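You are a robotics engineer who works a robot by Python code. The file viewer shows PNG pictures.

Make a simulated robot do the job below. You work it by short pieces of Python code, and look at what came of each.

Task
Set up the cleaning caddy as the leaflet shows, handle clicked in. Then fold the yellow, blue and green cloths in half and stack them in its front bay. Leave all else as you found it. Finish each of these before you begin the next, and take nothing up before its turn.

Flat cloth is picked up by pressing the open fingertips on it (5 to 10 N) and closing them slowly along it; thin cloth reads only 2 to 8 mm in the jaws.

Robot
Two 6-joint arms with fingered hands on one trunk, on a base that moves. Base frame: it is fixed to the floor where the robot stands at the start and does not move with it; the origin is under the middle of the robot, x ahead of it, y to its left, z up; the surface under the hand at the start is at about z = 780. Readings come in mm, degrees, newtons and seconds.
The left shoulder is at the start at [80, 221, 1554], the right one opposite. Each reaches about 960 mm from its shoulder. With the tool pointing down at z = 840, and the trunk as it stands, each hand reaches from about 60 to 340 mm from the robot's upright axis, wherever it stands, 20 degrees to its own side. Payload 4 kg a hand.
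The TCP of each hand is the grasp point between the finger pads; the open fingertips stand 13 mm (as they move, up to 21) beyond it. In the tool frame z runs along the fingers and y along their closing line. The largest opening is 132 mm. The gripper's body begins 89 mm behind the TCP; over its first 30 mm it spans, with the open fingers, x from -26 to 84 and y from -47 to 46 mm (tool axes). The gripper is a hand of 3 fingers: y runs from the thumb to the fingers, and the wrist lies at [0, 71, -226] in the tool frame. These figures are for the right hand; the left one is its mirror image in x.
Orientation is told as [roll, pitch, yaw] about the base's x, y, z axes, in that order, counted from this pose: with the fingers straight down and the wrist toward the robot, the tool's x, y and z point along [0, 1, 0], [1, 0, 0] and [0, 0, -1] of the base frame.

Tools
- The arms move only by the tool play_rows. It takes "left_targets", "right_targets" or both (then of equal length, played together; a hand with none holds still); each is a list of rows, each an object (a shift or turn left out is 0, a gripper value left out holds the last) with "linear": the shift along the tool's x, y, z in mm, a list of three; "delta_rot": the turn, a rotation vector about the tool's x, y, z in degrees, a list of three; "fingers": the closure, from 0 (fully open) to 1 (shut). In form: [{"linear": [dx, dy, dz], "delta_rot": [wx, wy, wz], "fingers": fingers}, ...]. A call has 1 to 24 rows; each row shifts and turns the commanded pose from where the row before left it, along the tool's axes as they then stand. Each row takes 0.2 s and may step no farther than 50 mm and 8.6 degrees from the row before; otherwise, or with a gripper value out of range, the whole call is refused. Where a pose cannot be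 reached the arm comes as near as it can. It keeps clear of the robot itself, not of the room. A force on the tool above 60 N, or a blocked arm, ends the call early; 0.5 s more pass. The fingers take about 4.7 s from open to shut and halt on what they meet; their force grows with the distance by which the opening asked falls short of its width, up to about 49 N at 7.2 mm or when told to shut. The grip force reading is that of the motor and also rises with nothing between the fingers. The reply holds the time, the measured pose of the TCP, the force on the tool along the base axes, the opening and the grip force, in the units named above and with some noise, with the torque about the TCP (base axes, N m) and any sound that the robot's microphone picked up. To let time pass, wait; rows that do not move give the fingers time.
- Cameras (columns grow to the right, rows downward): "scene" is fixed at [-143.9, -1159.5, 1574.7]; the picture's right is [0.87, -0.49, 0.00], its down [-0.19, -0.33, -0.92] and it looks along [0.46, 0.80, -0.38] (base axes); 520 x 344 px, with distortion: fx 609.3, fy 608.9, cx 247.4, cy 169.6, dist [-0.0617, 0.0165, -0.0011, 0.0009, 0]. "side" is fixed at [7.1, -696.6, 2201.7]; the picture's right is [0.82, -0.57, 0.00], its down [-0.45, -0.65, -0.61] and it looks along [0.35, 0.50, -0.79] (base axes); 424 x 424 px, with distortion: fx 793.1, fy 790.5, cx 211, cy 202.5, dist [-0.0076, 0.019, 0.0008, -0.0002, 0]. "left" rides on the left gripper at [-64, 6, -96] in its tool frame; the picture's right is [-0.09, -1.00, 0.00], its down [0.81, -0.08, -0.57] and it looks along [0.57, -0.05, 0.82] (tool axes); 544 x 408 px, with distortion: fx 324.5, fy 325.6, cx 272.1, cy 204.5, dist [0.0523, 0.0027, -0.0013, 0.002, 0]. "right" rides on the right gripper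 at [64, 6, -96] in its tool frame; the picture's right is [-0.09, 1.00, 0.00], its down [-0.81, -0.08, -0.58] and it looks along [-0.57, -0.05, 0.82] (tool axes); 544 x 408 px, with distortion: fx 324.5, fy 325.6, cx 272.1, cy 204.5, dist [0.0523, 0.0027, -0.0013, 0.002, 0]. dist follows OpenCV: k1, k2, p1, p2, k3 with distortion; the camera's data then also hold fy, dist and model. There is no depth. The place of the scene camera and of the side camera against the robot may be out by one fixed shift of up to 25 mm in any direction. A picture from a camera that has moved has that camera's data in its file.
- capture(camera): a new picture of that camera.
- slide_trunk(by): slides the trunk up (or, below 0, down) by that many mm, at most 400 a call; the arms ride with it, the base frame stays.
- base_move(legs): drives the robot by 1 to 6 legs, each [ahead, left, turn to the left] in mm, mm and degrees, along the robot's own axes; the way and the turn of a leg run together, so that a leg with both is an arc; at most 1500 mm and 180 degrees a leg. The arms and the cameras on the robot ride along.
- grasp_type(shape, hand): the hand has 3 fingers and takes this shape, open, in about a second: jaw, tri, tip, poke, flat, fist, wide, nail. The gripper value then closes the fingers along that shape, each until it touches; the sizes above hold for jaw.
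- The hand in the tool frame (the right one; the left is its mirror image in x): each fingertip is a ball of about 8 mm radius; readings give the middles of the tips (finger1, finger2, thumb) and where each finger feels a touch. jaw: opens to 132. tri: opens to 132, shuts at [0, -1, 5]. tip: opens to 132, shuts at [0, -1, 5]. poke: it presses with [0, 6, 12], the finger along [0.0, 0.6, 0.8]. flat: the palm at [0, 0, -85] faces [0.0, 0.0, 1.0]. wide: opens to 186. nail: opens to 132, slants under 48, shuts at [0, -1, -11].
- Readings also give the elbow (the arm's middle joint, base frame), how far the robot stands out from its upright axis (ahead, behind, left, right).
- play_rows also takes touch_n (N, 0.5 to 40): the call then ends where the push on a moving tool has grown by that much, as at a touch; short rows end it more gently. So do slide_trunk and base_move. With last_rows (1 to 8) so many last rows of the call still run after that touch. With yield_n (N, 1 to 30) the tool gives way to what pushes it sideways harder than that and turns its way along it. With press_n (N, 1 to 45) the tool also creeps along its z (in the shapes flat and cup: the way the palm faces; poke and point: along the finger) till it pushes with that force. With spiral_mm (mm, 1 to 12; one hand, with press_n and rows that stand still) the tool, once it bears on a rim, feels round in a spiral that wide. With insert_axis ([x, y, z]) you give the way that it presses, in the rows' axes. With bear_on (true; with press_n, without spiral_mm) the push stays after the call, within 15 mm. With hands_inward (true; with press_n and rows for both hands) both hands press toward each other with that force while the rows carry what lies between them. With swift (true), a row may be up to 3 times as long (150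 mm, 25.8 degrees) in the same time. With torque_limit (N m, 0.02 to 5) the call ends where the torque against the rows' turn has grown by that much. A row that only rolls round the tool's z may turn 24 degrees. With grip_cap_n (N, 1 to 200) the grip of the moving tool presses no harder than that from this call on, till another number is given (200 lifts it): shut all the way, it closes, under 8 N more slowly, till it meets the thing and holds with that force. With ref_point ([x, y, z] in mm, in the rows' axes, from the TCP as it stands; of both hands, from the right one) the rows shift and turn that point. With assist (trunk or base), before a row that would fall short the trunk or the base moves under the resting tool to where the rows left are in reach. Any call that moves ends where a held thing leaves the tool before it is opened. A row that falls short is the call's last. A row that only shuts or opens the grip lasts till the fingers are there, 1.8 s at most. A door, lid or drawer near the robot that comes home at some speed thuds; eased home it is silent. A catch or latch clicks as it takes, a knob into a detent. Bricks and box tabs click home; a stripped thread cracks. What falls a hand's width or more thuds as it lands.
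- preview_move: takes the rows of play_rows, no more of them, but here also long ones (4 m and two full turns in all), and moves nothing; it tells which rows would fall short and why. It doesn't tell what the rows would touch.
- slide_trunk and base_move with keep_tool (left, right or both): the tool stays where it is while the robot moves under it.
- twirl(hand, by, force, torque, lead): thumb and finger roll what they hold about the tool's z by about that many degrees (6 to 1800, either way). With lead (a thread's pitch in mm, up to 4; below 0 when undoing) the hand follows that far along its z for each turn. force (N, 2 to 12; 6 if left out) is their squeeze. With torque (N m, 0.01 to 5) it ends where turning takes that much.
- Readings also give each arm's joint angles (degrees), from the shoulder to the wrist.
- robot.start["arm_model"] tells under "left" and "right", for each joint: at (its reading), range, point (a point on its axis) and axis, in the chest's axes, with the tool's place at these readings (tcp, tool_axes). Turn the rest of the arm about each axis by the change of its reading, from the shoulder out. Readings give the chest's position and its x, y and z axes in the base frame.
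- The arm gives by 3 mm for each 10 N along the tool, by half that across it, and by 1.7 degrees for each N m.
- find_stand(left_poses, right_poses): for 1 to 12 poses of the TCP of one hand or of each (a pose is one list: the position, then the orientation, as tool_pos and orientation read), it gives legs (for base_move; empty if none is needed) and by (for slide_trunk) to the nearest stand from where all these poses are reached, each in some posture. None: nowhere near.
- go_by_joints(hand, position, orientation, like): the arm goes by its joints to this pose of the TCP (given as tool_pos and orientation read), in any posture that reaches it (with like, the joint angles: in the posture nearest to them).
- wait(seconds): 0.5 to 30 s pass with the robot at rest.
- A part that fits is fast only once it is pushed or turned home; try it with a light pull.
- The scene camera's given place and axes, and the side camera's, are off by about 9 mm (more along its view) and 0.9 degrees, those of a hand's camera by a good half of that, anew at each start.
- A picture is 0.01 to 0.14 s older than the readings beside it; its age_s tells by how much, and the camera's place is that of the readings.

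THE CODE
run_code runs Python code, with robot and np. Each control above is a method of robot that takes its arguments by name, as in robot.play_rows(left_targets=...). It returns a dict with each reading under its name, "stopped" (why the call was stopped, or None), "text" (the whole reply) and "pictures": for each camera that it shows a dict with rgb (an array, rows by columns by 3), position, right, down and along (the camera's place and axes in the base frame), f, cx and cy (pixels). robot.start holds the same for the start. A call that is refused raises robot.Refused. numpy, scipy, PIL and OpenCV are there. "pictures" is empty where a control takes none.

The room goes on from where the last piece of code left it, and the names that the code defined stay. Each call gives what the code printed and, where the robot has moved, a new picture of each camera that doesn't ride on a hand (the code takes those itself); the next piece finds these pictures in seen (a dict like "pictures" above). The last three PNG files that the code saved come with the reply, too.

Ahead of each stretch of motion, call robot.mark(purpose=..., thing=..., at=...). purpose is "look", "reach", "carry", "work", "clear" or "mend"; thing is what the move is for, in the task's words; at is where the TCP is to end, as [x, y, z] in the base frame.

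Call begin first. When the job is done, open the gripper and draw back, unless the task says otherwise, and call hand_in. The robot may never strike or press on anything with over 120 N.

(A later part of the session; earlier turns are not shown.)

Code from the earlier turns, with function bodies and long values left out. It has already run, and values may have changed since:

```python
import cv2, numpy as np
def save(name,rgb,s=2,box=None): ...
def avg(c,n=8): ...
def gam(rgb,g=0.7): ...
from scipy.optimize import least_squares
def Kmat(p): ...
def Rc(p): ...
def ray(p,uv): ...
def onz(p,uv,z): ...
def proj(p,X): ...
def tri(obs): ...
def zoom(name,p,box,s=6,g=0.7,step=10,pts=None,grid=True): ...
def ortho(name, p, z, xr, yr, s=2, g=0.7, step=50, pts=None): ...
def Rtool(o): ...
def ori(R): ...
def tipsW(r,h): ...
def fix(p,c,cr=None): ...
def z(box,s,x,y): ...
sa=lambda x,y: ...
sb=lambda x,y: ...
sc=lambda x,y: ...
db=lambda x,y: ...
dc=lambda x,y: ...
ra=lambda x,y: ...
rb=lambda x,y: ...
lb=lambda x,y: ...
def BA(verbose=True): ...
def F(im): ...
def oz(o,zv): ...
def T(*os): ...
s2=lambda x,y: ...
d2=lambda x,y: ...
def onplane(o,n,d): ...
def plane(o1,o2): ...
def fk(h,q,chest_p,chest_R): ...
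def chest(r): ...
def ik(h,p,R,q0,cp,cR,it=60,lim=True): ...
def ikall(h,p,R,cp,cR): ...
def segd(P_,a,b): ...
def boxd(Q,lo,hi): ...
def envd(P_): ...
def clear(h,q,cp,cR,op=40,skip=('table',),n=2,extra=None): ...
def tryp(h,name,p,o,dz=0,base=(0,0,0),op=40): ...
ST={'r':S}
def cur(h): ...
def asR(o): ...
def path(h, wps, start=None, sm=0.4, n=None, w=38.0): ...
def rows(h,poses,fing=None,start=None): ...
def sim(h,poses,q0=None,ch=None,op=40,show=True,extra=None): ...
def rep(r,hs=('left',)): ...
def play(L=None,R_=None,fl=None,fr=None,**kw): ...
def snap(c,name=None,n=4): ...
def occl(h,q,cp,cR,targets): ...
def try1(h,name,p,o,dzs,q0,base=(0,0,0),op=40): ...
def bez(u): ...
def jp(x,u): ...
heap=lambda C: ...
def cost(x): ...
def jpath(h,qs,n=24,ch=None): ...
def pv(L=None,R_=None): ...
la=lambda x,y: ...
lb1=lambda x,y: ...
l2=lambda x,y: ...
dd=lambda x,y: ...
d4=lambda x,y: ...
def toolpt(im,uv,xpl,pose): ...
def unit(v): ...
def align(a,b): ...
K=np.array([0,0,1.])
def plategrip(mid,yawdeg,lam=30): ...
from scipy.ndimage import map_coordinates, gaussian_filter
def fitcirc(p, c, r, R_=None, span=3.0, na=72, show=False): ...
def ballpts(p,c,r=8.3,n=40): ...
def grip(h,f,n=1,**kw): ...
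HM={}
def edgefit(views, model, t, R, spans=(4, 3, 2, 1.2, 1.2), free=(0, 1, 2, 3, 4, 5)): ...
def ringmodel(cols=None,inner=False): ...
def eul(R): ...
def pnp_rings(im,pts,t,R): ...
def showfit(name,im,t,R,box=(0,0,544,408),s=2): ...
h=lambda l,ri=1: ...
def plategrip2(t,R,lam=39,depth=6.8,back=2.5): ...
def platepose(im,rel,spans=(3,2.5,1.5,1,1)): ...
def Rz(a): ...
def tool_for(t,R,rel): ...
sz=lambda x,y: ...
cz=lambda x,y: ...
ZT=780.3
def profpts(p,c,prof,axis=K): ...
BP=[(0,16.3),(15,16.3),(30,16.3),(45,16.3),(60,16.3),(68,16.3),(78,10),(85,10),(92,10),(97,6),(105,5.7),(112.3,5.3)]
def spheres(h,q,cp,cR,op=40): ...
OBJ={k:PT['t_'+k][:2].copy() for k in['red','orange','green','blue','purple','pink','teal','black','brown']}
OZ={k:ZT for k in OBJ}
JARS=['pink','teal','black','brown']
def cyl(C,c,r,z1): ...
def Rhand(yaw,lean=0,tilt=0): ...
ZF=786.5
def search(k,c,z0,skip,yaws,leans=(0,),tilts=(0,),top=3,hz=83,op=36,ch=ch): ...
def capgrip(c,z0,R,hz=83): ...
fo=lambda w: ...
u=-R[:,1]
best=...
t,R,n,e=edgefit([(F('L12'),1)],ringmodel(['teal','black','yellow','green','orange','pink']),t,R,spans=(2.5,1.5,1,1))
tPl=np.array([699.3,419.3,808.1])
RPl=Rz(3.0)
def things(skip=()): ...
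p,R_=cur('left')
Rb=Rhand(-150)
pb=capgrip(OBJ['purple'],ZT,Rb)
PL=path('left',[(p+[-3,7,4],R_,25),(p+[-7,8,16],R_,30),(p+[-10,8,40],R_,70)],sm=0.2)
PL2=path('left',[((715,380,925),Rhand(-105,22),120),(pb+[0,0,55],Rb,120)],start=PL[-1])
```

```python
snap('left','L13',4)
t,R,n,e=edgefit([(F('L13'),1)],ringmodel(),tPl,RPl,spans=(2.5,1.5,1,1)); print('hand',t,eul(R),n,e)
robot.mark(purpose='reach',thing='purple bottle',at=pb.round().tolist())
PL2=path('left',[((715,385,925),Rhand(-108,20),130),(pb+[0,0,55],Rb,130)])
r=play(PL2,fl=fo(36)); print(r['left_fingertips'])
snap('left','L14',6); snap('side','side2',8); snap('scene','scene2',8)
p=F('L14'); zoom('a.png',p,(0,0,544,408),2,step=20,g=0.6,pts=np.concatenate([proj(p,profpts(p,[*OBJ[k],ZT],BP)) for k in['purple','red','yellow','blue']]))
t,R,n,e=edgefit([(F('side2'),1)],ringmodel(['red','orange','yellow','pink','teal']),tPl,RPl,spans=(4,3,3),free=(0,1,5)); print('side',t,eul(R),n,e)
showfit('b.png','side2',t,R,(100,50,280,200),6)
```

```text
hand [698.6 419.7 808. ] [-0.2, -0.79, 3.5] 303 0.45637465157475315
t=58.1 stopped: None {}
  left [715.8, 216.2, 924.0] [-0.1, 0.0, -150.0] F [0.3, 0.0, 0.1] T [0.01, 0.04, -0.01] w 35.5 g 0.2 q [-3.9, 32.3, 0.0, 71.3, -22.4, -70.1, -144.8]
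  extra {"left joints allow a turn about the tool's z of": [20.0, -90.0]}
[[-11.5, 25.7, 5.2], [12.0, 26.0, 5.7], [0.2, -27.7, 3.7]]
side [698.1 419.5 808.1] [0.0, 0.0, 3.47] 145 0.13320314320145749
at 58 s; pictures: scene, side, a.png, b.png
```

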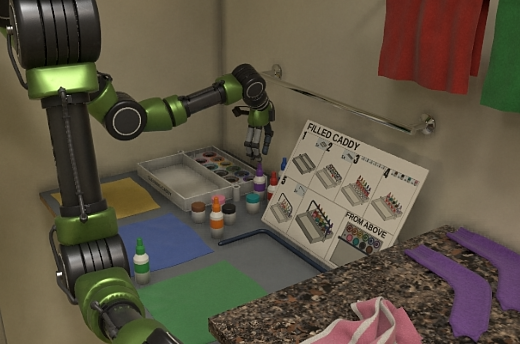

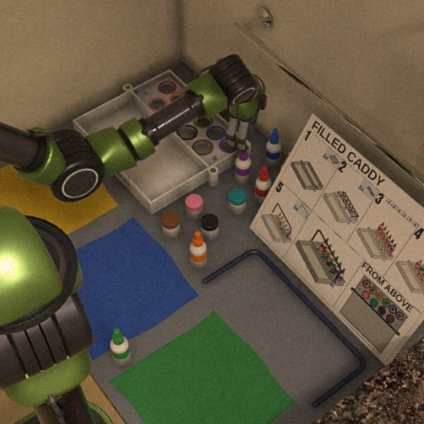

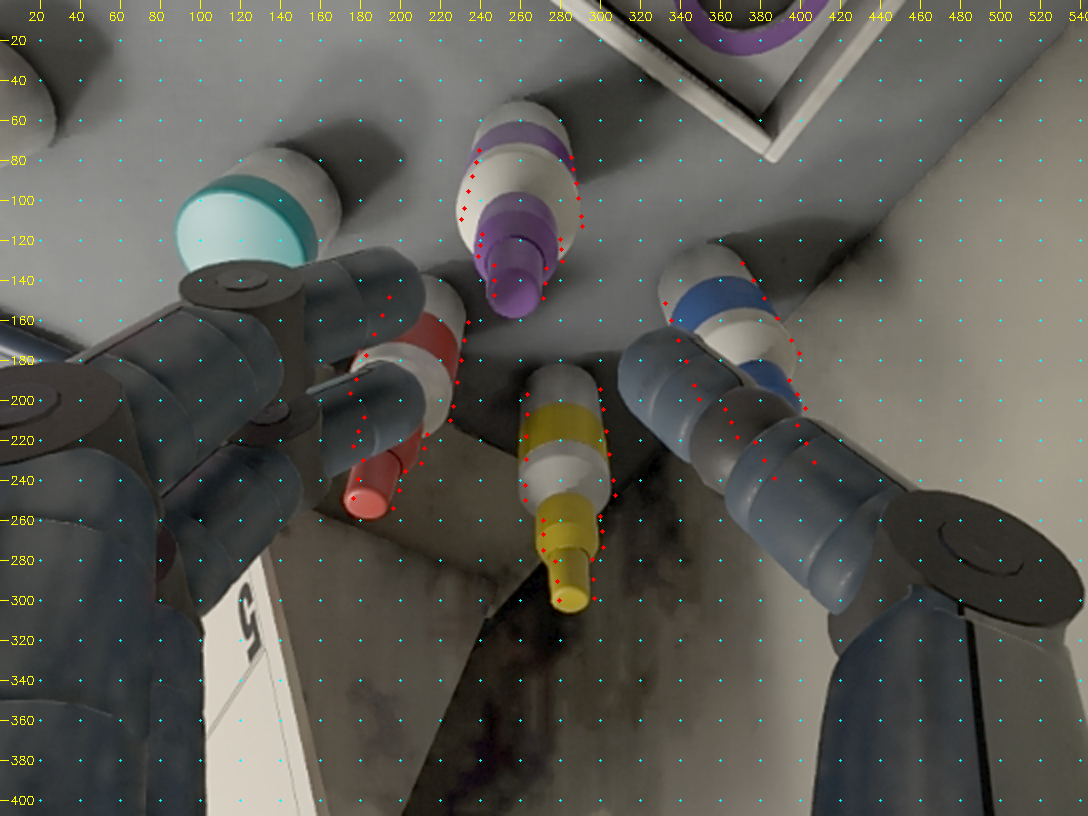

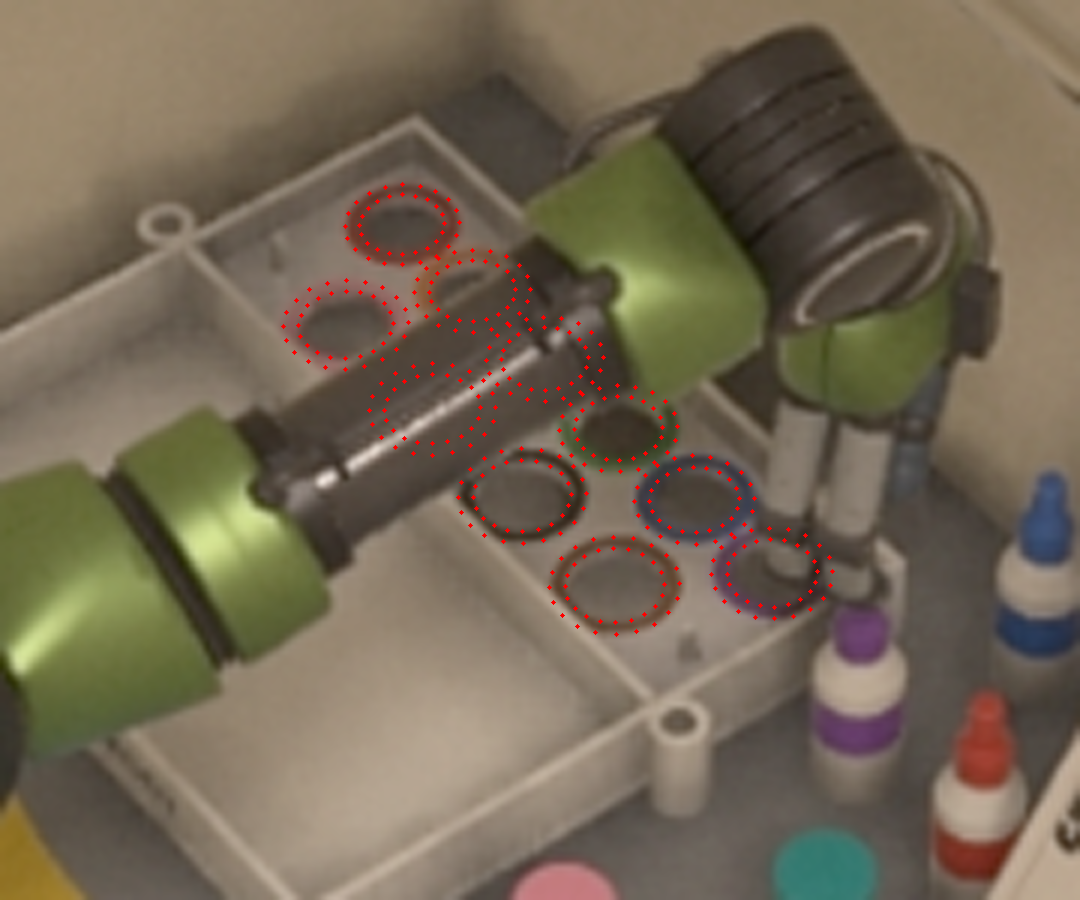

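```python
tPl=np.array([698.5,419.6,808.1]); RPl=Rz(3.4); HOLE={k:tPl+RPl@HM[k][0] for k in HM}
BM=dict(h1=33.,h2=57.,h3=76.,top=112.3,rb=16.6,rc=10.,rn=5.4)
def bottle_edges(p,c,ax,B=None):
    # (point, tangent, outward hint) of the coloured parts' edges
    B=B or BM; E=[]; ax=unit(ax)
    def frame(q):
        v=p['position']-q; f=v-ax*(v@ax); d=np.linalg.norm(f); f/=d; return f,np.cross(ax,f),d
    def arc(hh,r,a0,a1,n,out):
        q=c+ax*hh; f,s,_=frame(q)
        for a in np.radians(np.linspace(a0,a1,n)):
            rad=f*np.cos(a)+s*np.sin(a); E.append((q+r*rad,np.cross(ax,rad),ax*out if out else rad))
    def sil(h0,h1_,r0,r1,n):
        for u in np.linspace(0,1,n):
            q=c+ax*(h0+(h1_-h0)*u); r=r0+(r1-r0)*u; f,s,d=frame(q); ca=min(r/d,0.95)
            for sg in(1,-1): rad=f*ca+sg*s*np.sqrt(1-ca*ca); E.append((q+r*rad,ax,rad))
    arc(B['h1'],B['rb'],-60,60,21,-1); arc(B['h2'],B['rb'],-60,60,21,1); arc(B['h3'],B['rc'],-65,65,15,-1)
    sil(B['h1']+3,B['h2']-3,B['rb'],B['rb'],6); sil(B['h3']+2,B['h3']+13,B['rc'],B['rc'],5); sil(101,110,5.9,B['rn'],5); arc(B['top'],B['rn'],105,255,13,0)
    return [np.array(a) for a in zip(*E)]
HUE={}
def colourness(p,k):
    lab=cv2.cvtColor(gam(p['rgb'],0.6),cv2.COLOR_RGB2LAB).astype(float); ab=lab[...,1:]-128-np.array([0,4.])
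    d={'purple':-45,'red':35,'blue':-85,'yellow':92,'green':142,'orange':62,'teal':190,'pink':5,'brown':55}[k]
    return ab@np.array([np.cos(np.radians(d)),np.sin(np.radians(d))])
def fitbottle(im,k,c,ax=K,free='xy',spans=(10,6,3,3),extra=(),pivot=83.,quiet=False):
    p=F(im); img=colourness(p,k); c=np.array(c,float); ax=unit(ax); B=dict(BM)
    for span in spans:
        X,Tn,O=bottle_edges(p,c,ax,B); uv=proj(p,X); d=proj(p,X+0.2*Tn)-uv; d/=np.linalg.norm(d,axis=1)[:,None]; n=np.c_[-d[:,1],d[:,0]]
        n*=np.sign(((proj(p,X+0.2*O)-uv)*n).sum(1))[:,None]; rs=np.linspace(-span,span,41); Q=uv[:,None]+n[:,None]*rs[None,:,None]
        v=map_coordinates(img,[Q[...,1],Q[...,0]],order=3,mode='nearest'); g=gaussian_filter(-np.gradient(v,axis=1),(0,10/span)); j=g.argmax(1); w=g.max(1)
        ok=(j>0)&(j<40)&(np.ptp(v,axis=1)>8)&(w>0.2*np.percentile(w,70))&(uv[:,0]>2)&(uv[:,0]<img.shape[1]-3)&(uv[:,1]>2)&(uv[:,1]<img.shape[0]-3); tgt=Q[np.arange(len(j)),j]
        def un(x):
            D=dict(zip(list(free)+list(extra),x)); a2=unit(ax+[D.get('a',0)/57.3,D.get('b',0)/57.3,0]); B2={kk:B[kk]+D.get(kk,0) for kk in B}
            return c+ax*pivot+[D.get('x',0),D.get('y',0),D.get('z',0)]-a2*pivot,a2,B2
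        def res(x):
            c2,a2,B2=un(x); return np.r_[((proj(p,bottle_edges(p,c2,a2,B2)[0])-tgt)*n).sum(1)[ok],0.05*x]
        s=least_squares(res,np.zeros(len(free)+len(extra)),loss='cauchy',f_scale=max(0.5,span/5)); c,ax,B=un(s.x)
    if not quiet: print(k,'base',c,'tilt',(ax[:2]*57.3).round(2).tolist(),'n',ok.sum(),'res %.2f'%np.median(np.abs(s.fun)),{e:round(B[e],1) for e in extra})
    return c,ax,B
def showb(name,im,c,ax,box=(120,0,420,300),s=3):
    p=F(im); zoom(name,p,box,s,g=0.6,grid=False,pts=proj(p,bottle_edges(p,c,ax)[0]))
c,ax,B=fitbottle('L14','purple',[*OBJ['purple'],ZT],extra=('h1','h2','h3'))
c2,ax,B2=fitbottle('L14','yellow',[*OBJ['yellow'],ZT],extra=('h1','h2','h3'))
c3,ax,B3=fitbottle('L1','blue',[*OBJ['blue'],ZT],extra=('h1','h2','h3'))
c4,ax,B4=fitbottle('R0','orange',[*OBJ['orange'],ZT],extra=('h1','h2','h3'))
for e in('h1','h2','h3'): BM[e]=np.median([b[e] for b in(B,B2,B3,B4)])
print(BM,OBJ)
for k in['purple','yellow','red','blue']: OBJ[k+'_']=fitbottle('L14',k,[*OBJ[k],ZT])[0][:2]
NEW={k:OBJ.pop(k+'_') for k in['purple','yellow','red','blue']}
p=F('L14'); zoom('a.png',p,(150,30,430,320),4,g=0.6,grid=False,pts=np.concatenate([proj(p,bottle_edges(p,np.r_[NEW[k],ZT],K)[0]) for k in NEW]))
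for uv in[(520,20),(440,110),(330,228),(245,308)]: print('wall foot',onz(p,uv,ZT))
for uv in[(160,252),(243,307)]: print('stand foot',onz(p,uv,ZT))
```

```text
purple base [712.1 214.8 780.3] tilt [0.0, 0.0] n 91 res 0.26 {'h1': np.float64(28.4), 'h2': np.float64(51.7), 'h3': np.float64(73.6)}
yellow base [783.  139.7 780.3] tilt [0.0, 0.0] n 98 res 0.29 {'h1': np.float64(29.9), 'h2': np.float64(53.1), 'h3': np.float64(74.5)}
blue base [799.5 215.1 780.3] tilt [0.0, 0.0] n 101 res 0.15 {'h1': np.float64(31.6), 'h2': np.float64(54.9), 'h3': np.float64(76.1)}
orange base [500.8  79.6 780.3] tilt [0.0, 0.0] n 89 res 0.15 {'h1': np.float64(30.2), 'h2': np.float64(52.0), 'h3': np.float64(74.5)}
{'h1': np.float64(30.054004346628005), 'h2': np.float64(52.55562322568976), 'h3': np.float64(74.46345447694327), 'top': 112.3, 'rb': 16.6, 'rc': 10.0, 'rn': 5.4} {'red': array([715.1, 143.1]), 'orange': array([501.5,  80.6]), 'green': array([256.4, -18.4]), 'blue': array([798.8, 215.5]), 'purple': array([713.1, 215.6]), 'pink': array([566.7, 194.5]), 'teal': array([654.1, 154.7]), 'black': array([565. , 131.7]), 'brown': array([499.1, 184.2]), 'yellow': array([784., 142.])}
purple base [712.  215.  780.3] tilt [0.0, 0.0] n 90 res 0.29 {}
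yellow base [783.1 139.7 780.3] tilt [0.0, 0.0] n 102 res 0.31 {}
red base [713.9 140.7 780.3] tilt [0.0, 0.0] n 57 res 0.29 {}
blue base [798.2 215.1 780.3] tilt [0.0, 0.0] n 55 res 0.29 {}
wall foot [828.2 334.5 780.3]
wall foot [835.3 271.1 780.3]
wall foot [844.4 138.4 780.3]
wall foot [842.8 -10.5 780.3]
stand foot [724.2  16.9 780.3]
stand foot [839.9 -10.2 780.3]
at 58 s; pictures: a.png
```

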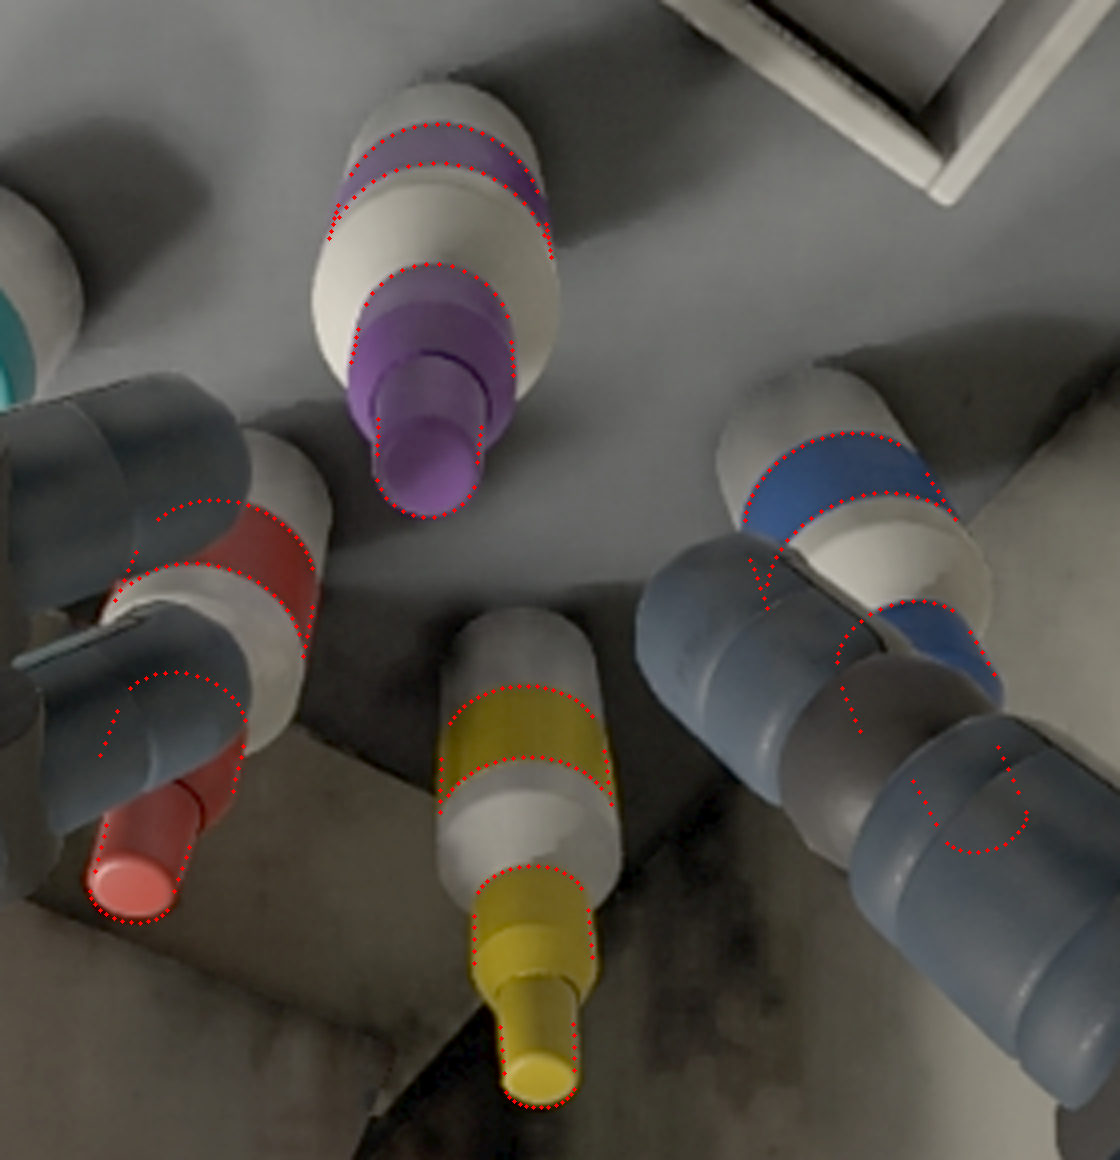

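```python
OBJ.update(NEW); OBJ['red']=np.array([714.3,141.6])
ps=[robot.capture(camera='left')['pictures']['left'] for i in range(4)]; print([np.round(q['position'],2).tolist() for q in ps]); print(robot.capture(camera='left').keys())
p,R_=cur('left'); MOUNT=(R_.T@(ps[0]['position']-p),R_.T@Rc(ps[0])); print(MOUNT[0])
pb=capgrip(OBJ['purple'],ZT,Rb,82)
robot.mark(purpose='reach',thing='purple bottle',at=pb.round().tolist())
r=rep(robot.slide_trunk(by=-50)); print(r['chest position'])
r=play(path('left',[(pb,Rb,25)],sm=0.2))
r=grip('left',1.0,grip_cap_n=16)
snap('left','L15',4); c,ax,_=fitbottle('L15','purple',[*OBJ['purple'],ZT],free='xyab'); showb('a.png','L15',c,ax)
p,R_=cur('left'); print('in tool',R_.T@(c+82*ax-p))
```

```text
[[677.8, 268.7, 1019.9], [677.8, 268.7, 1019.9], [677.8, 268.7, 1019.9], [677.8, 268.7, 1019.9]]
dict_keys(['stopped', 'text', 'taken', 'pictures'])
[-64.6   6.7 -95.8]
t=59.3 stopped: None {}
  left [716.0, 216.5, 874.0] [0.0, 0.0, -149.9] F [-0.5, -0.1, 0.1] T [0.01, -0.08, -0.02] w 35.5 g 0.0 q [-3.9, 32.3, 0.0, 71.3, -22.4, -70.2, -144.8]
[2.7, -1.5, 1353.4]
t=60.4 stopped: None {}
  left [713.2, 216.0, 866.1] [-0.1, 0.0, -149.9] F [-0.2, -0.3, 0.4] T [0.06, -0.02, 0.0] w 35.5 g 0.1 q [-3.9, 31.7, 0.0, 71.0, -22.6, -69.4, -144.3]
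  extra {"left joints allow a turn about the tool's z of": [20.0, -90.0]}
t=61.9 stopped: None {}
  left [713.1, 215.9, 866.0] [-0.1, -0.1, -149.9] F [0.1, -0.2, -0.1] T [0.04, 0.01, 0.0] w 13.7 g 15.9 q [-3.9, 31.7, 0.0, 71.0, -22.6, -69.4, -144.3]
  extra {'left_mean force': [-0.01, -0.28, 0.66], 'left_touch': [[-7.5, 9.6, 4.5], [7.7, 11.1, 4.5], [0.7, -7.0, 3.0]], 'right_mean force': [0.18, 0.58, 0.17], "left joints allow a turn about the tool's z of": [20.0, -90.0]}
  tips [[-11.8, 13.7, 5.2], [11.8, 13.9, 4.4], [0.2, -13.7, 3.2]]
purple base [712.9 215.9 780.4] tilt [-2.27, -2.02] n 86 res 0.33 {}
in tool [0.8 4.5 3.7]
at 62 s; pictures: scene, side, a.png
```

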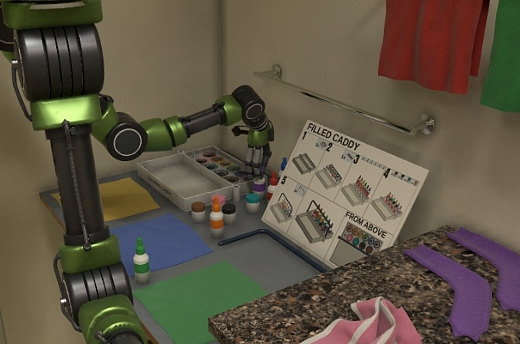

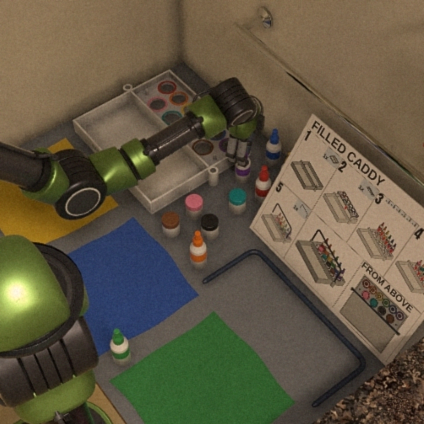

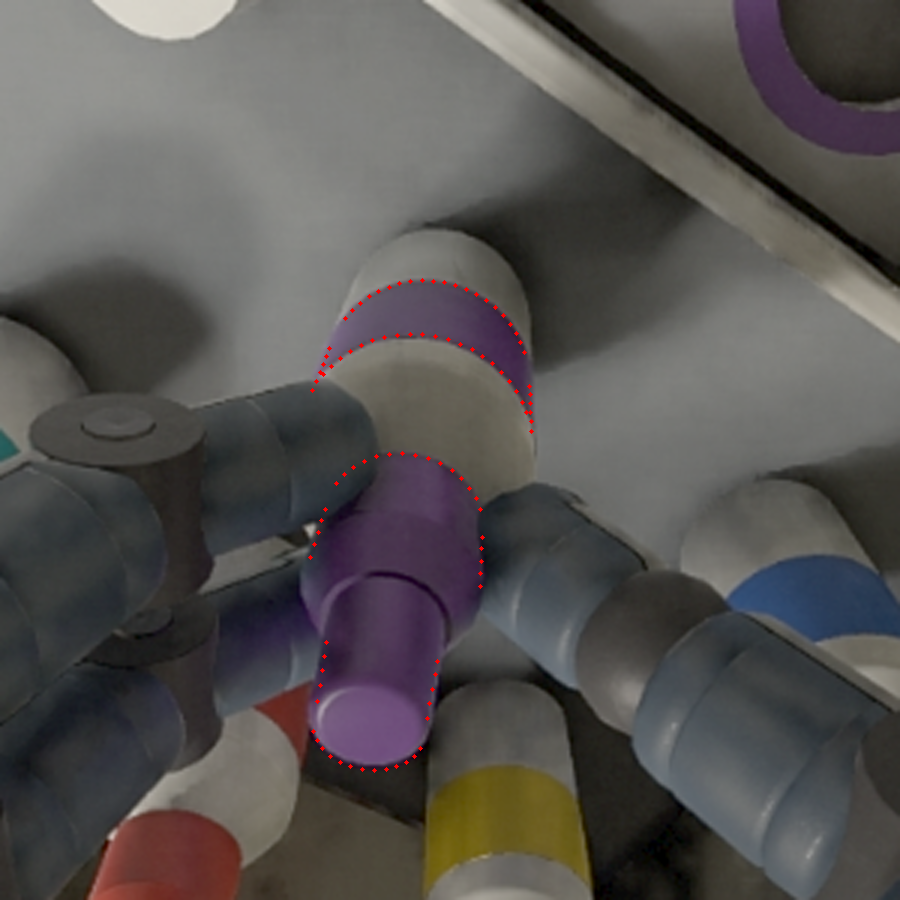

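```python
def capgrip(c,z0,R,hz=82): return np.array([c[0],c[1],z0+hz])-R@np.array([0,3.8,4.3])
def inhand(c,ax): p,R_=cur('left'); return (R_.T@(c-p),R_.T@ax)
def tool_b(base,Rn,ih):
    R2=align(Rn@ih[1],K)@Rn if np.linalg.norm(np.cross(Rn@ih[1],K))>1e-6 else Rn
    return np.array(base,float)-R2@ih[0],R2
def hoverlook(k,ih,im='Lh',rings=None):
    global tPl,RPl,HOLE
    snap('left',im,4); p,R_=cur('left')
    c,ax,_=fitbottle(im,k,p+R_@ih[0],R_@ih[1],free='xyab',spans=(12,8,4,3,3))
    t,R,n,e=edgefit([(F(im),1)],ringmodel(rings),tPl,RPl,spans=(3,2,1.2,1),free=(0,1,5)); hole=t+R@HM[k][0]
    print('plate',t,eul(R)[2],n,round(e,2),'hole',hole,'base-hole',c-hole)
    pp=F(im); X=np.concatenate([m[0] for m in ringmodel(rings)])[::2]@R.T+t; X=X[(X-pp['position'])@pp['along']>20]
    zoom('a.png',pp,(100,0,440,290),3,g=0.6,grid=False,pts=np.r_[proj(pp,bottle_edges(pp,c,ax)[0]),proj(pp,X)])
    return inhand(c,ax),hole,(t,R)
ih=inhand(c,ax); H=HOLE['purple']
robot.mark(purpose='carry',thing='purple bottle',at=tool_b([*H[:2],ZF],Rb,ih)[0].round().tolist())
p,R_=cur('left')
PL=path('left',[(p+[0,0,30],R_,80),(*tool_b([714,225,845],Rb,ih),100),(*tool_b([*H[:2],845],Rb,ih),110),(*tool_b([*H[:2],816],Rb,ih),60)])
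sim('left',PL,op=20,extra=things(['purple']))
r=play(PL)
ih,hole,tr=hoverlook('purple',ih)
```

```text
left 12 rows; ik err 0.2 end [   5.   39.   64.  -15.  -70. -154.] min [  -4.   32.   64.  -22.  -77. -155.] max [   5.   40.   74.  -15.  -69. -145.] 
    [(19, 'bar', 'flange', 8), (33, 'red', 'fing', 0), (34, 'blue', 'fing', 0), (39, 'bwall', 'fing', 8)]
t=64.7 stopped: None {}
  left [736.4, 301.8, 901.1] [0.6, -3.2, -150.3] F [-0.1, -0.3, -0.1] T [0.07, -0.02, 0.01] w 13.7 g 16.4 q [5.2, 38.7, 0.0, 65.5, -14.8, -70.3, -154.5]
  extra {'left_touch': [[-7.3, 10.0, 3.8], [8.1, 9.4, 5.1], [1.3, -7.7, 2.9]], "left joints allow a turn about the tool's z of": [10.0, -70.0]}
purple base [734.  299.1 815.7] tilt [-1.0, -0.36] n 80 res 0.30 {}
plate [697.6 418.7 808.1] 3.8 99 0.25 hole [731.9 297.9 808.1] base-hole [2.1 1.2 7.6]
at 65 s; pictures: scene, side, a.png
```

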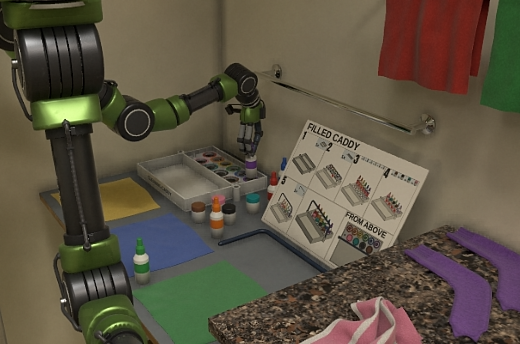

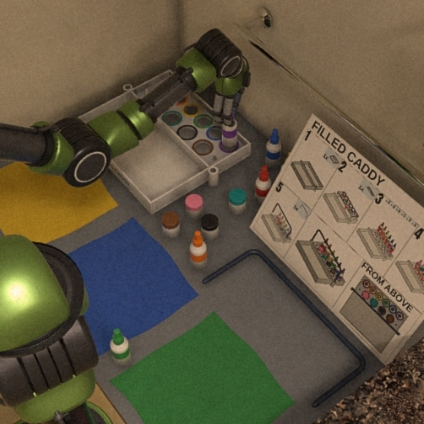

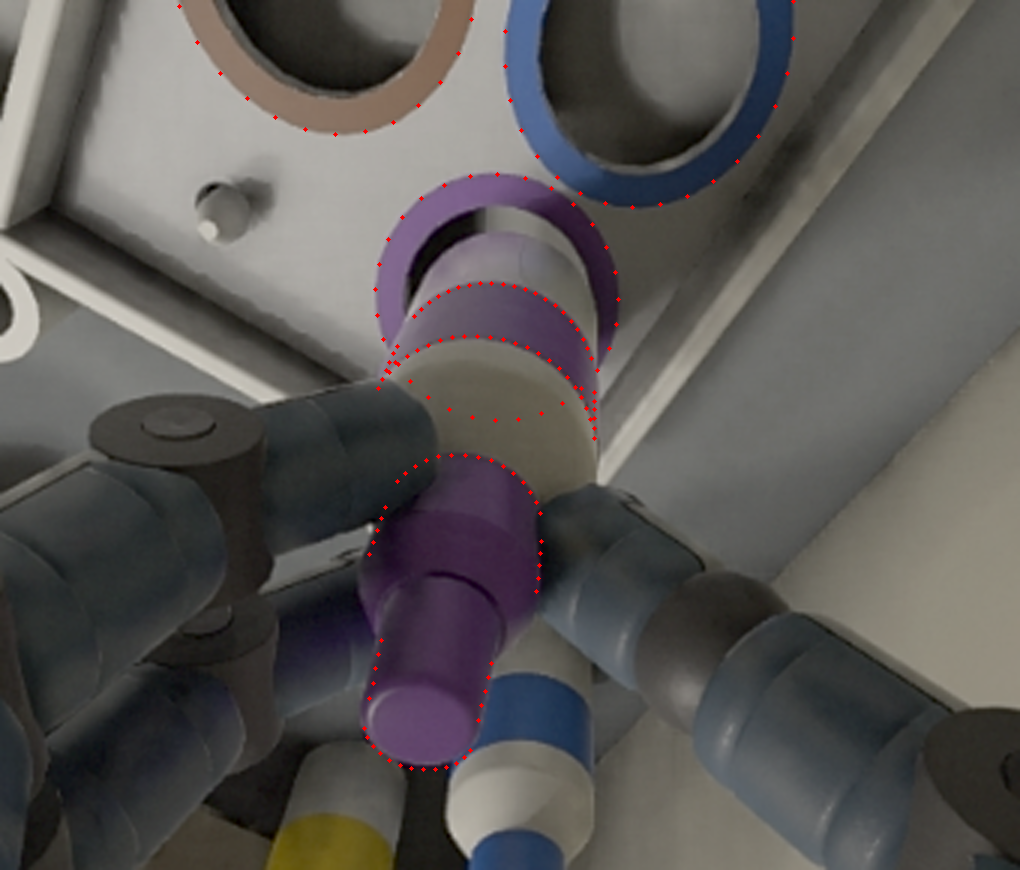

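```python
def insert(k,ih,hole,z1=812.,touch=5):
    p,R_=cur('left')
    PL=path('left',[(*tool_b([*hole[:2],z1],R_,ih),12),(*tool_b([*hole[:2],800],R_,ih),18),(*tool_b([*hole[:2],ZF-2.5],R_,ih),24)],sm=0.2,w=8)
    r=play(PL,touch_n=touch); p,R_=cur('left'); b=p+R_@ih[0]; print('base now',b); return b
b=insert('purple',ih,hole)
_=hoverlook('purple',ih)
```

```text
t=67.0 stopped: None {}
  left [735.9, 301.1, 871.1] [0.4, -3.8, -150.3] F [-0.6, 0.4, 1.6] T [-0.07, -0.06, -0.01] w 12.9 g 15.9 q [5.2, 38.6, 0.0, 60.7, -15.1, -66.2, -153.3]
  extra {'left_touch': [[-6.6, 9.7, 4.7], [7.9, 10.2, 5.0], [1.4, -8.4, 4.3]], "left joints allow a turn about the tool's z of": [10.0, -60.0]}
base now [732.6 298.2 785.7]
purple base [732.3 297.7 785.7] tilt [0.05, 0.78] n 80 res 0.56 {}
plate [697.5 419.  808.1] 3.8 101 0.27 hole [731.9 298.2 808.1] base-hole [  0.4  -0.6 -22.4]
at 67 s; pictures: scene, side, a.png
```

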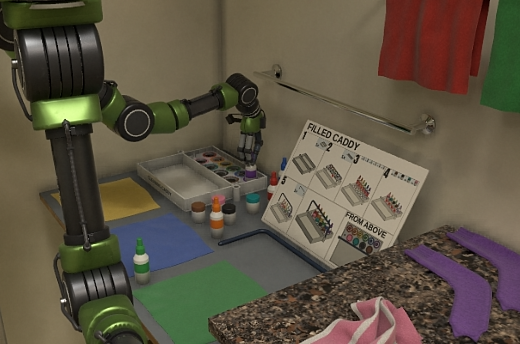

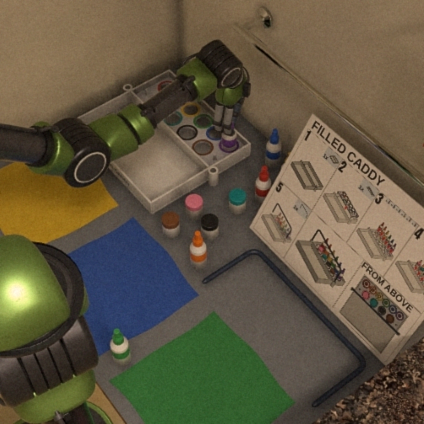

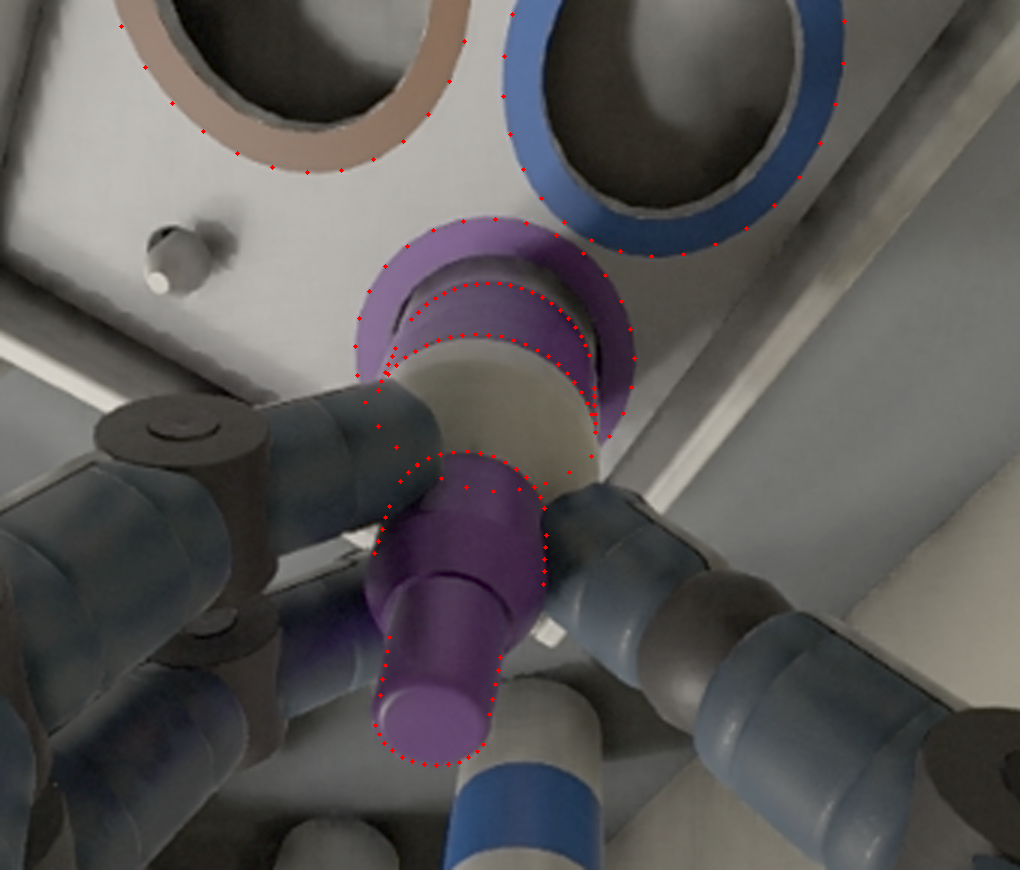

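```python
LAST={}
def play(L=None,R_=None,fl=None,fr=None,cmd=False,**kw):
    a={}
    if L is not None: a['left_targets']=rows('left',L,fl,start=LAST.get('left') if cmd else None)
    if R_ is not None: a['right_targets']=rows('right',R_,fr,start=LAST.get('right') if cmd else None)
    for v in a.values(): assert max(np.linalg.norm(r['linear']) for r in v)<49.8 and max(np.linalg.norm(r['delta_rot']) for r in v)<8.55,'row too long'
    n=max(len(v) for v in a.values()); hs=[k.split('_')[0] for k in a]
    k=int(np.ceil(n/24)); cuts=np.linspace(0,n,k+1).round().astype(int)
    for i in range(k):
        r=robot.play_rows(**{kk:v[cuts[i]:cuts[i+1]] for kk,v in a.items()},**kw); ST['r']=r
        if r['stopped']: break
    for h_,v in(('left',L),('right',R_)):
        if v is not None: LAST[h_]=cur(h_) if r['stopped'] else v[-1]
    return rep(r,hs)
p,R_=cur('left'); LAST['left']=(p-[0,0,1.7],R_)
def placed(k,hole): OBJ[k]=np.array(hole[:2]); OZ[k]=ZF
def reach_path(k,Rn,vias=(),hz=82,up=48,over=45,pg=None):
    p,R_=cur('left'); pb=capgrip(OBJ[k],ZT,Rn,hz) if pg is None else pg
    PL=[(p,R_)]*3+path('left',[(p+[0,0,up],R_,110)]+list(vias)+[(pb+[0,0,over],Rn,170),(pb,Rn,60)])
    return pb,PL
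placed('purple',hole); tPl,RPl=np.array([697.7,419.0,808.1]),Rz(3.7); HOLE={k:tPl+RPl@HM[k][0] for k in HM}
Rn=Rhand(-120,20); pb,PL=reach_path('blue',Rn,[((745,250,920),Rhand(-135,14),100)],over=42)
sim('left',PL[3:],op=34,extra=things(['blue'])); pv(PL)
```

```text
left 13 rows; ik err 0.3 end [  -2.   41.   52.  -31.  -61. -103.] min [  -2.   35.   52.  -31.  -72. -154.] max [   5.   41.   72.  -15.  -61. -103.] 
    [(4, 'purple', 'fing', 0), (10, 'bwall', 'fing', 9), (21, 'yellow', 'fing', 12), (23, 'bar', 'flange', 2)]
preview: ['every row is in reach']
at 67 s; pictures: scene, side
```

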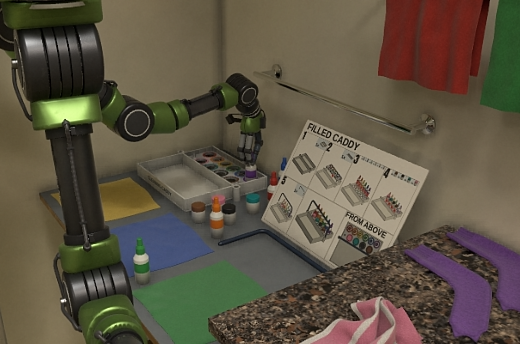

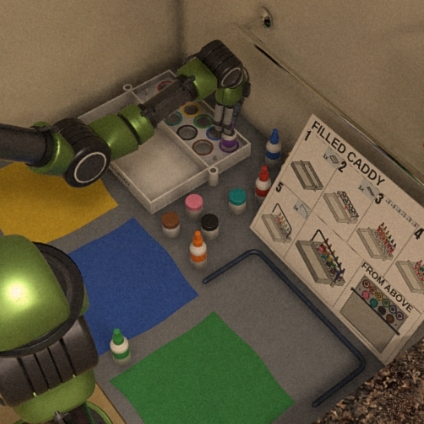

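```python
def go_pick(k,pb,PL,w=34,cap=16,kind='bottle'):
    robot.mark(purpose='reach',thing=k+' '+kind,at=pb.round().tolist())
    r=play(PL,fl=fo(w),cmd=True)
    if r['stopped']: return None
    snap('left','Lp',3); c,ax,_=fitbottle('Lp',k,[*OBJ[k],ZT]); p,R_=cur('left'); e=R_.T@(c+82*K-p)-[0,3.8,4.3]; print('cap off by (tool)',e)
    if np.linalg.norm(e[:2])>2.5: showb('a.png','Lp',c,ax); return None
    r=grip('left',1.0,grip_cap_n=cap)
    snap('left','Lp',3); c,ax,_=fitbottle('Lp',k,c,free='xyab'); showb('a.png','Lp',c,ax,s=2)
    return inhand(c,ax)
ih=go_pick('blue',pb,PL)
```

```text
t=70.8 stopped: None {}
  left [799.3, 219.4, 866.8] [19.9, -0.3, -120.0] F [0.4, 0.6, 0.5] T [-0.09, 0.08, -0.1] w 32.7 g 0.0 q [-2.1, 40.4, 0.0, 53.9, -30.2, -61.6, -103.8]
  extra {"left joints allow a turn about the tool's z of": [50.0, -50.0]}
blue base [798.6 215.3 780.3] tilt [0.0, 0.0] n 91 res 0.61 {}
cap off by (tool) [-0.2  0.   0.4]
t=72.5 stopped: None {}
  left [798.5, 219.4, 866.7] [19.9, -0.4, -120.0] F [-0.3, 0.2, 0.3] T [-0.09, 0.06, -0.09] w 13.8 g 16.1 q [-2.1, 40.3, 0.0, 54.1, -30.1, -61.7, -103.9]
  extra {'left_mean force': [-0.24, 0.06, 0.3], 'left_touch': [[-7.0, 13.0, 10.2], [8.3, 10.6, 2.5], [0.2, -6.5, 4.0]], 'right_mean force': [0.22, 0.63, 0.17], "left joints allow a turn about the tool's z of": [50.0, -50.0]}
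  tips [[-12.6, 16.2, 5.9], [11.6, 16.2, 4.7], [-0.7, -12.4, 2.7]]
blue base [803.6 219.3 780.7] tilt [-3.73, -4.01] n 86 res 0.50 {}
at 73 s; pictures: scene, side, a.png
```

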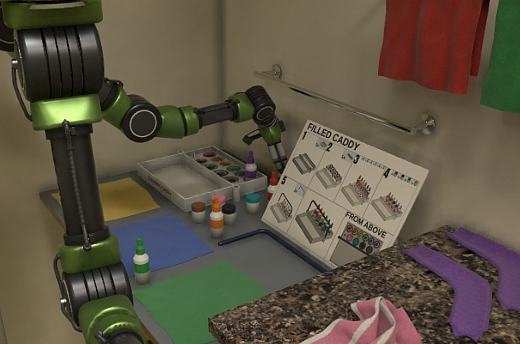

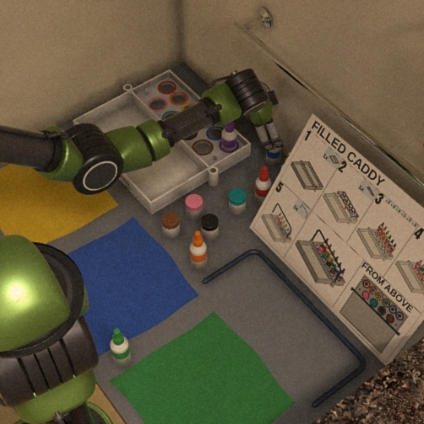

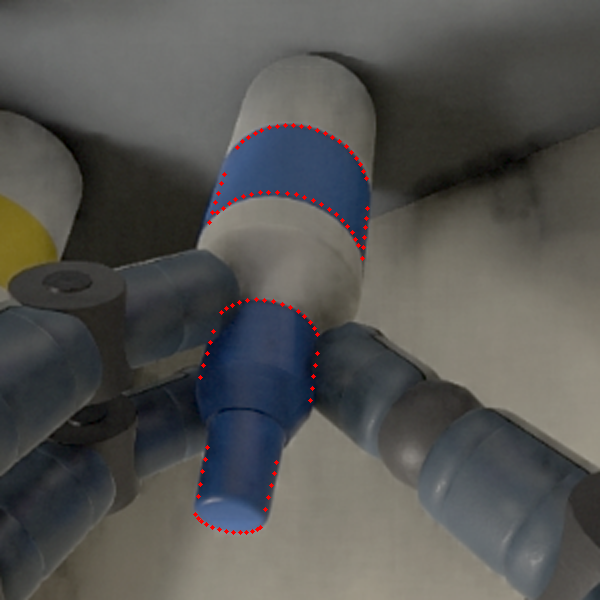

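```python
def carry(k,ih,Rn,vias,lift=30,zc=846,zh=816,kind='bottle',dry=False):
    H=HOLE[k]; p,R_=cur('left')
    W=[(p+[0,0,lift],R_,80)]+[(*tool_b([v[0],v[1],v[3] if len(v)>3 else zc],v[2],ih),150) for v in vias]+[(*tool_b([*H[:2],zc],Rn,ih),110),(*tool_b([*H[:2],zh],Rn,ih),60)]
    PL=path('left',W); sim('left',PL,op=20,extra=things([k]))
    ex=things([k]); ex.pop('caddy'); Bp=np.array([p_+R2@(ih[0]+hh*ih[1]) for p_,R2 in PL for hh in(10,35,55)])
    print('load clearance',sorted((int(f(Bp).min()-17),n) for n,f in ex.items())[:3])
    if dry: return PL
    robot.mark(purpose='carry',thing=k+' '+kind,at=tool_b([*H[:2],ZF],Rn,ih)[0].round().tolist())
    return play(PL)
carry('blue',ih,Rhand(-145,20),[(760,222,Rhand(-125,20)),(678,255,Rhand(-140,20)),(668,335,Rhand(-145,20))],dry=True);
r=carry('blue',ih,Rhand(-145,20),[(760,222,Rhand(-125,20)),(678,255,Rhand(-140,20)),(668,335,Rhand(-145,20))])
ih,hole,tr=hoverlook('blue',ih)
```

```text
left 17 rows; ik err 0.2 end [  16.   37.   67.    3.  -66. -154.] min [  -2.   27.   53.  -30.  -78. -154.] max [  16.   41.   89.    3.  -61. -104.] 
    [(11, 'bwall', 'fing', 0), (19, 'purple', 'fing', 16), (25, 'yellow', 'fing', 0), (27, 'bar', 'flange', 3)]
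load clearance [(15, 'purple'), (44, 'yellow'), (59, 'red')]
left 17 rows; ik err 0.2 end [  16.   37.   67.    3.  -66. -154.] min [  -2.   27.   53.  -30.  -78. -154.] max [  16.   41.   89.    3.  -61. -104.] 
    [(11, 'bwall', 'fing', 0), (19, 'purple', 'fing', 16), (25, 'yellow', 'fing', 0), (27, 'bar', 'flange', 3)]
load clearance [(15, 'purple'), (44, 'yellow'), (59, 'red')]
t=76.3 stopped: None {}
  left [732.0, 352.5, 902.2] [18.6, -5.7, -144.9] F [-0.1, 0.8, 0.3] T [-0.07, 0.0, -0.06] w 11.8 g 15.8 q [16.0, 36.0, 0.0, 68.9, 2.8, -66.7, -153.5]
  extra {'left_touch': [[-7.1, 11.8, 9.9], [8.0, 11.0, 4.4], [0.1, -7.2, 4.4]], "left joints allow a turn about the tool's z of": [10.0, -90.0]}
blue base [729.7 345.  816.3] tilt [-0.29, 1.8] n 84 res 0.50 {}
plate [698.  418.8 808.1] 3.62 106 0.24 hole [728.9 347.  808.1] base-hole [ 0.8 -2.   8.2]
at 76 s; pictures: scene, side, a.png
```

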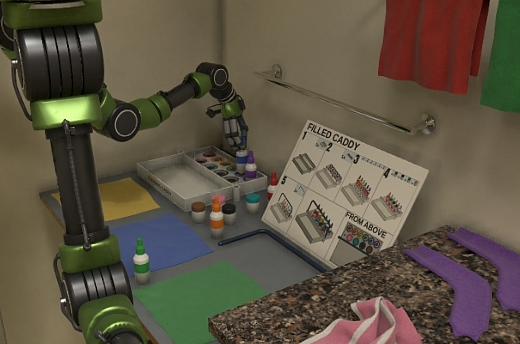

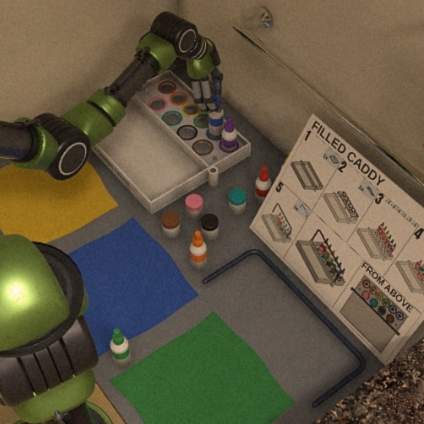

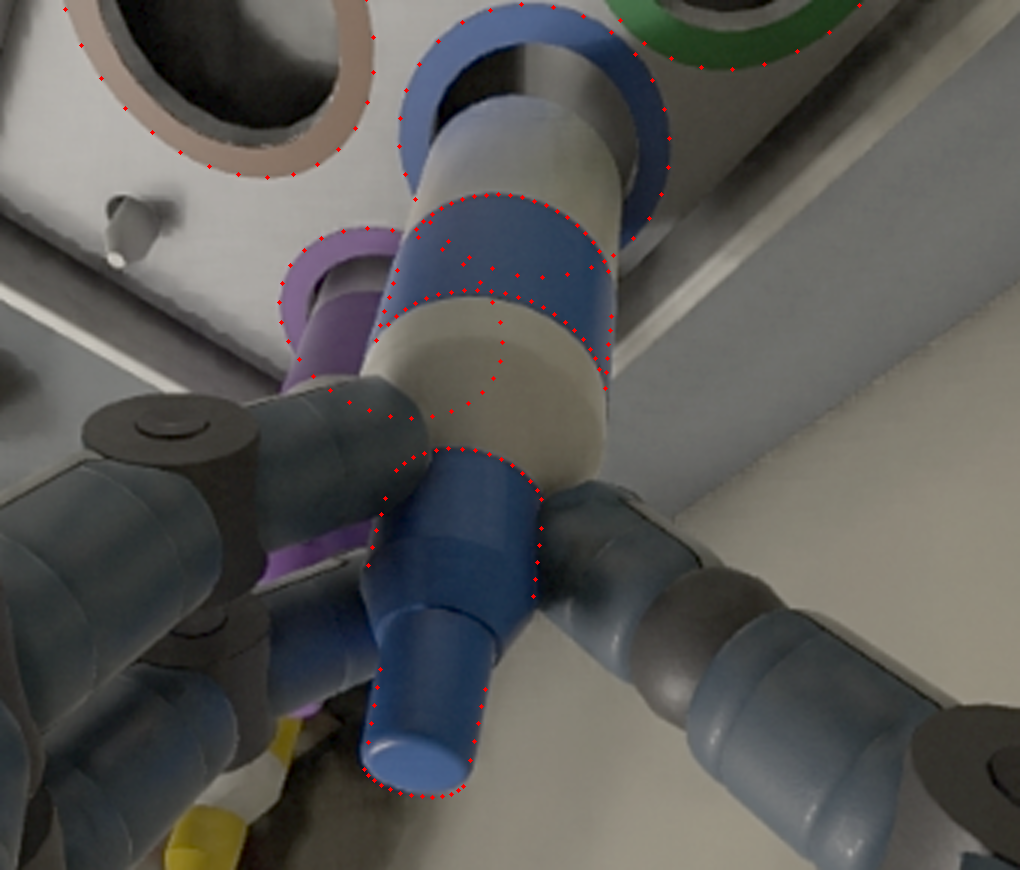

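```python
def seated(k,b,hole):
    ok=abs(b[2]-ZF)<2.5 and np.linalg.norm(b[:2]-hole[:2])<3
    if ok: placed(k,hole)
    print(k,'seated' if ok else 'NOT seated'); return ok
b=insert('blue',ih,hole)
if seated('blue',b,hole):
    pb,PL=reach_path('red',Rhand(-165),[((700,280,928),Rhand(-155,10),150)],up=50); sim('left',PL[5:],op=34,extra=things(['red']))
    ih=go_pick('red',pb,PL)
```

```text
t=78.9 stopped: None {}
  left [731.5, 351.8, 872.0] [17.0, -4.7, -144.7] F [-0.3, 0.3, 4.1] T [-0.01, 0.0, -0.03] w 11.8 g 15.9 q [15.3, 35.0, 0.0, 65.5, 0.8, -62.0, -153.3]
  extra {'left_touch': [[-6.9, 12.4, 9.7], [7.9, 11.4, 4.7], [0.4, -7.4, 3.9]], "left joints allow a turn about the tool's z of": [10.0, -80.0]}
base now [729.1 347.1 785.9]
blue seated
left 13 rows; ik err 0.3 end [  -9.   33.   68.  -17.  -65. -154.] min [  -9.   30.   68.  -17.  -73. -158.] max [  15.   36.   83.    1.  -65. -154.] 
    [(7, 'yellow', 'fing', 12), (10, 'blue', 'fing', 1), (10, 'leaflet', 'palm', 12), (13, 'purple', 'fing', 3)]
t=83.0 stopped: None {}
  left [718.6, 142.1, 866.7] [0.2, 0.0, -164.8] F [-0.4, -0.1, 0.5] T [0.03, -0.06, 0.0] w 33.8 g 0.0 q [-9.5, 32.5, 0.0, 69.8, -16.9, -65.7, -153.3]
  extra {"left joints allow a turn about the tool's z of": [10.0, -90.0]}
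red base [713.5 142.2 780.3] tilt [0.0, 0.0] n 88 res 0.30 {}
cap off by (tool) [-1.4  1.1  0.1]
t=84.8 stopped: None {}
  left [718.5, 142.2, 866.5] [0.2, 0.0, -164.8] F [-0.4, -0.2, 0.3] T [0.03, -0.08, 0.0] w 12.2 g 13.4 q [-9.5, 32.5, 0.0, 69.8, -16.9, -65.7, -153.3]
  extra {'left_mean force': [-0.32, 0.08, 0.46], 'left_touch': [[-7.1, 9.8, 5.6], [7.7, 8.8, 4.6], [-0.7, -8.8, 3.9]], 'right_mean force': [0.3, 0.52, 0.14], "left joints allow a turn about the tool's z of": [10.0, -90.0]}
  tips [[-12.4, 13.5, 6.3], [11.4, 13.1, 5.3], [0.4, -14.2, 2.8]]
red base [719.3 141.5 780.4] tilt [-2.87, -0.22] n 89 res 0.31 {}
at 85 s; pictures: scene, side, a.png
```

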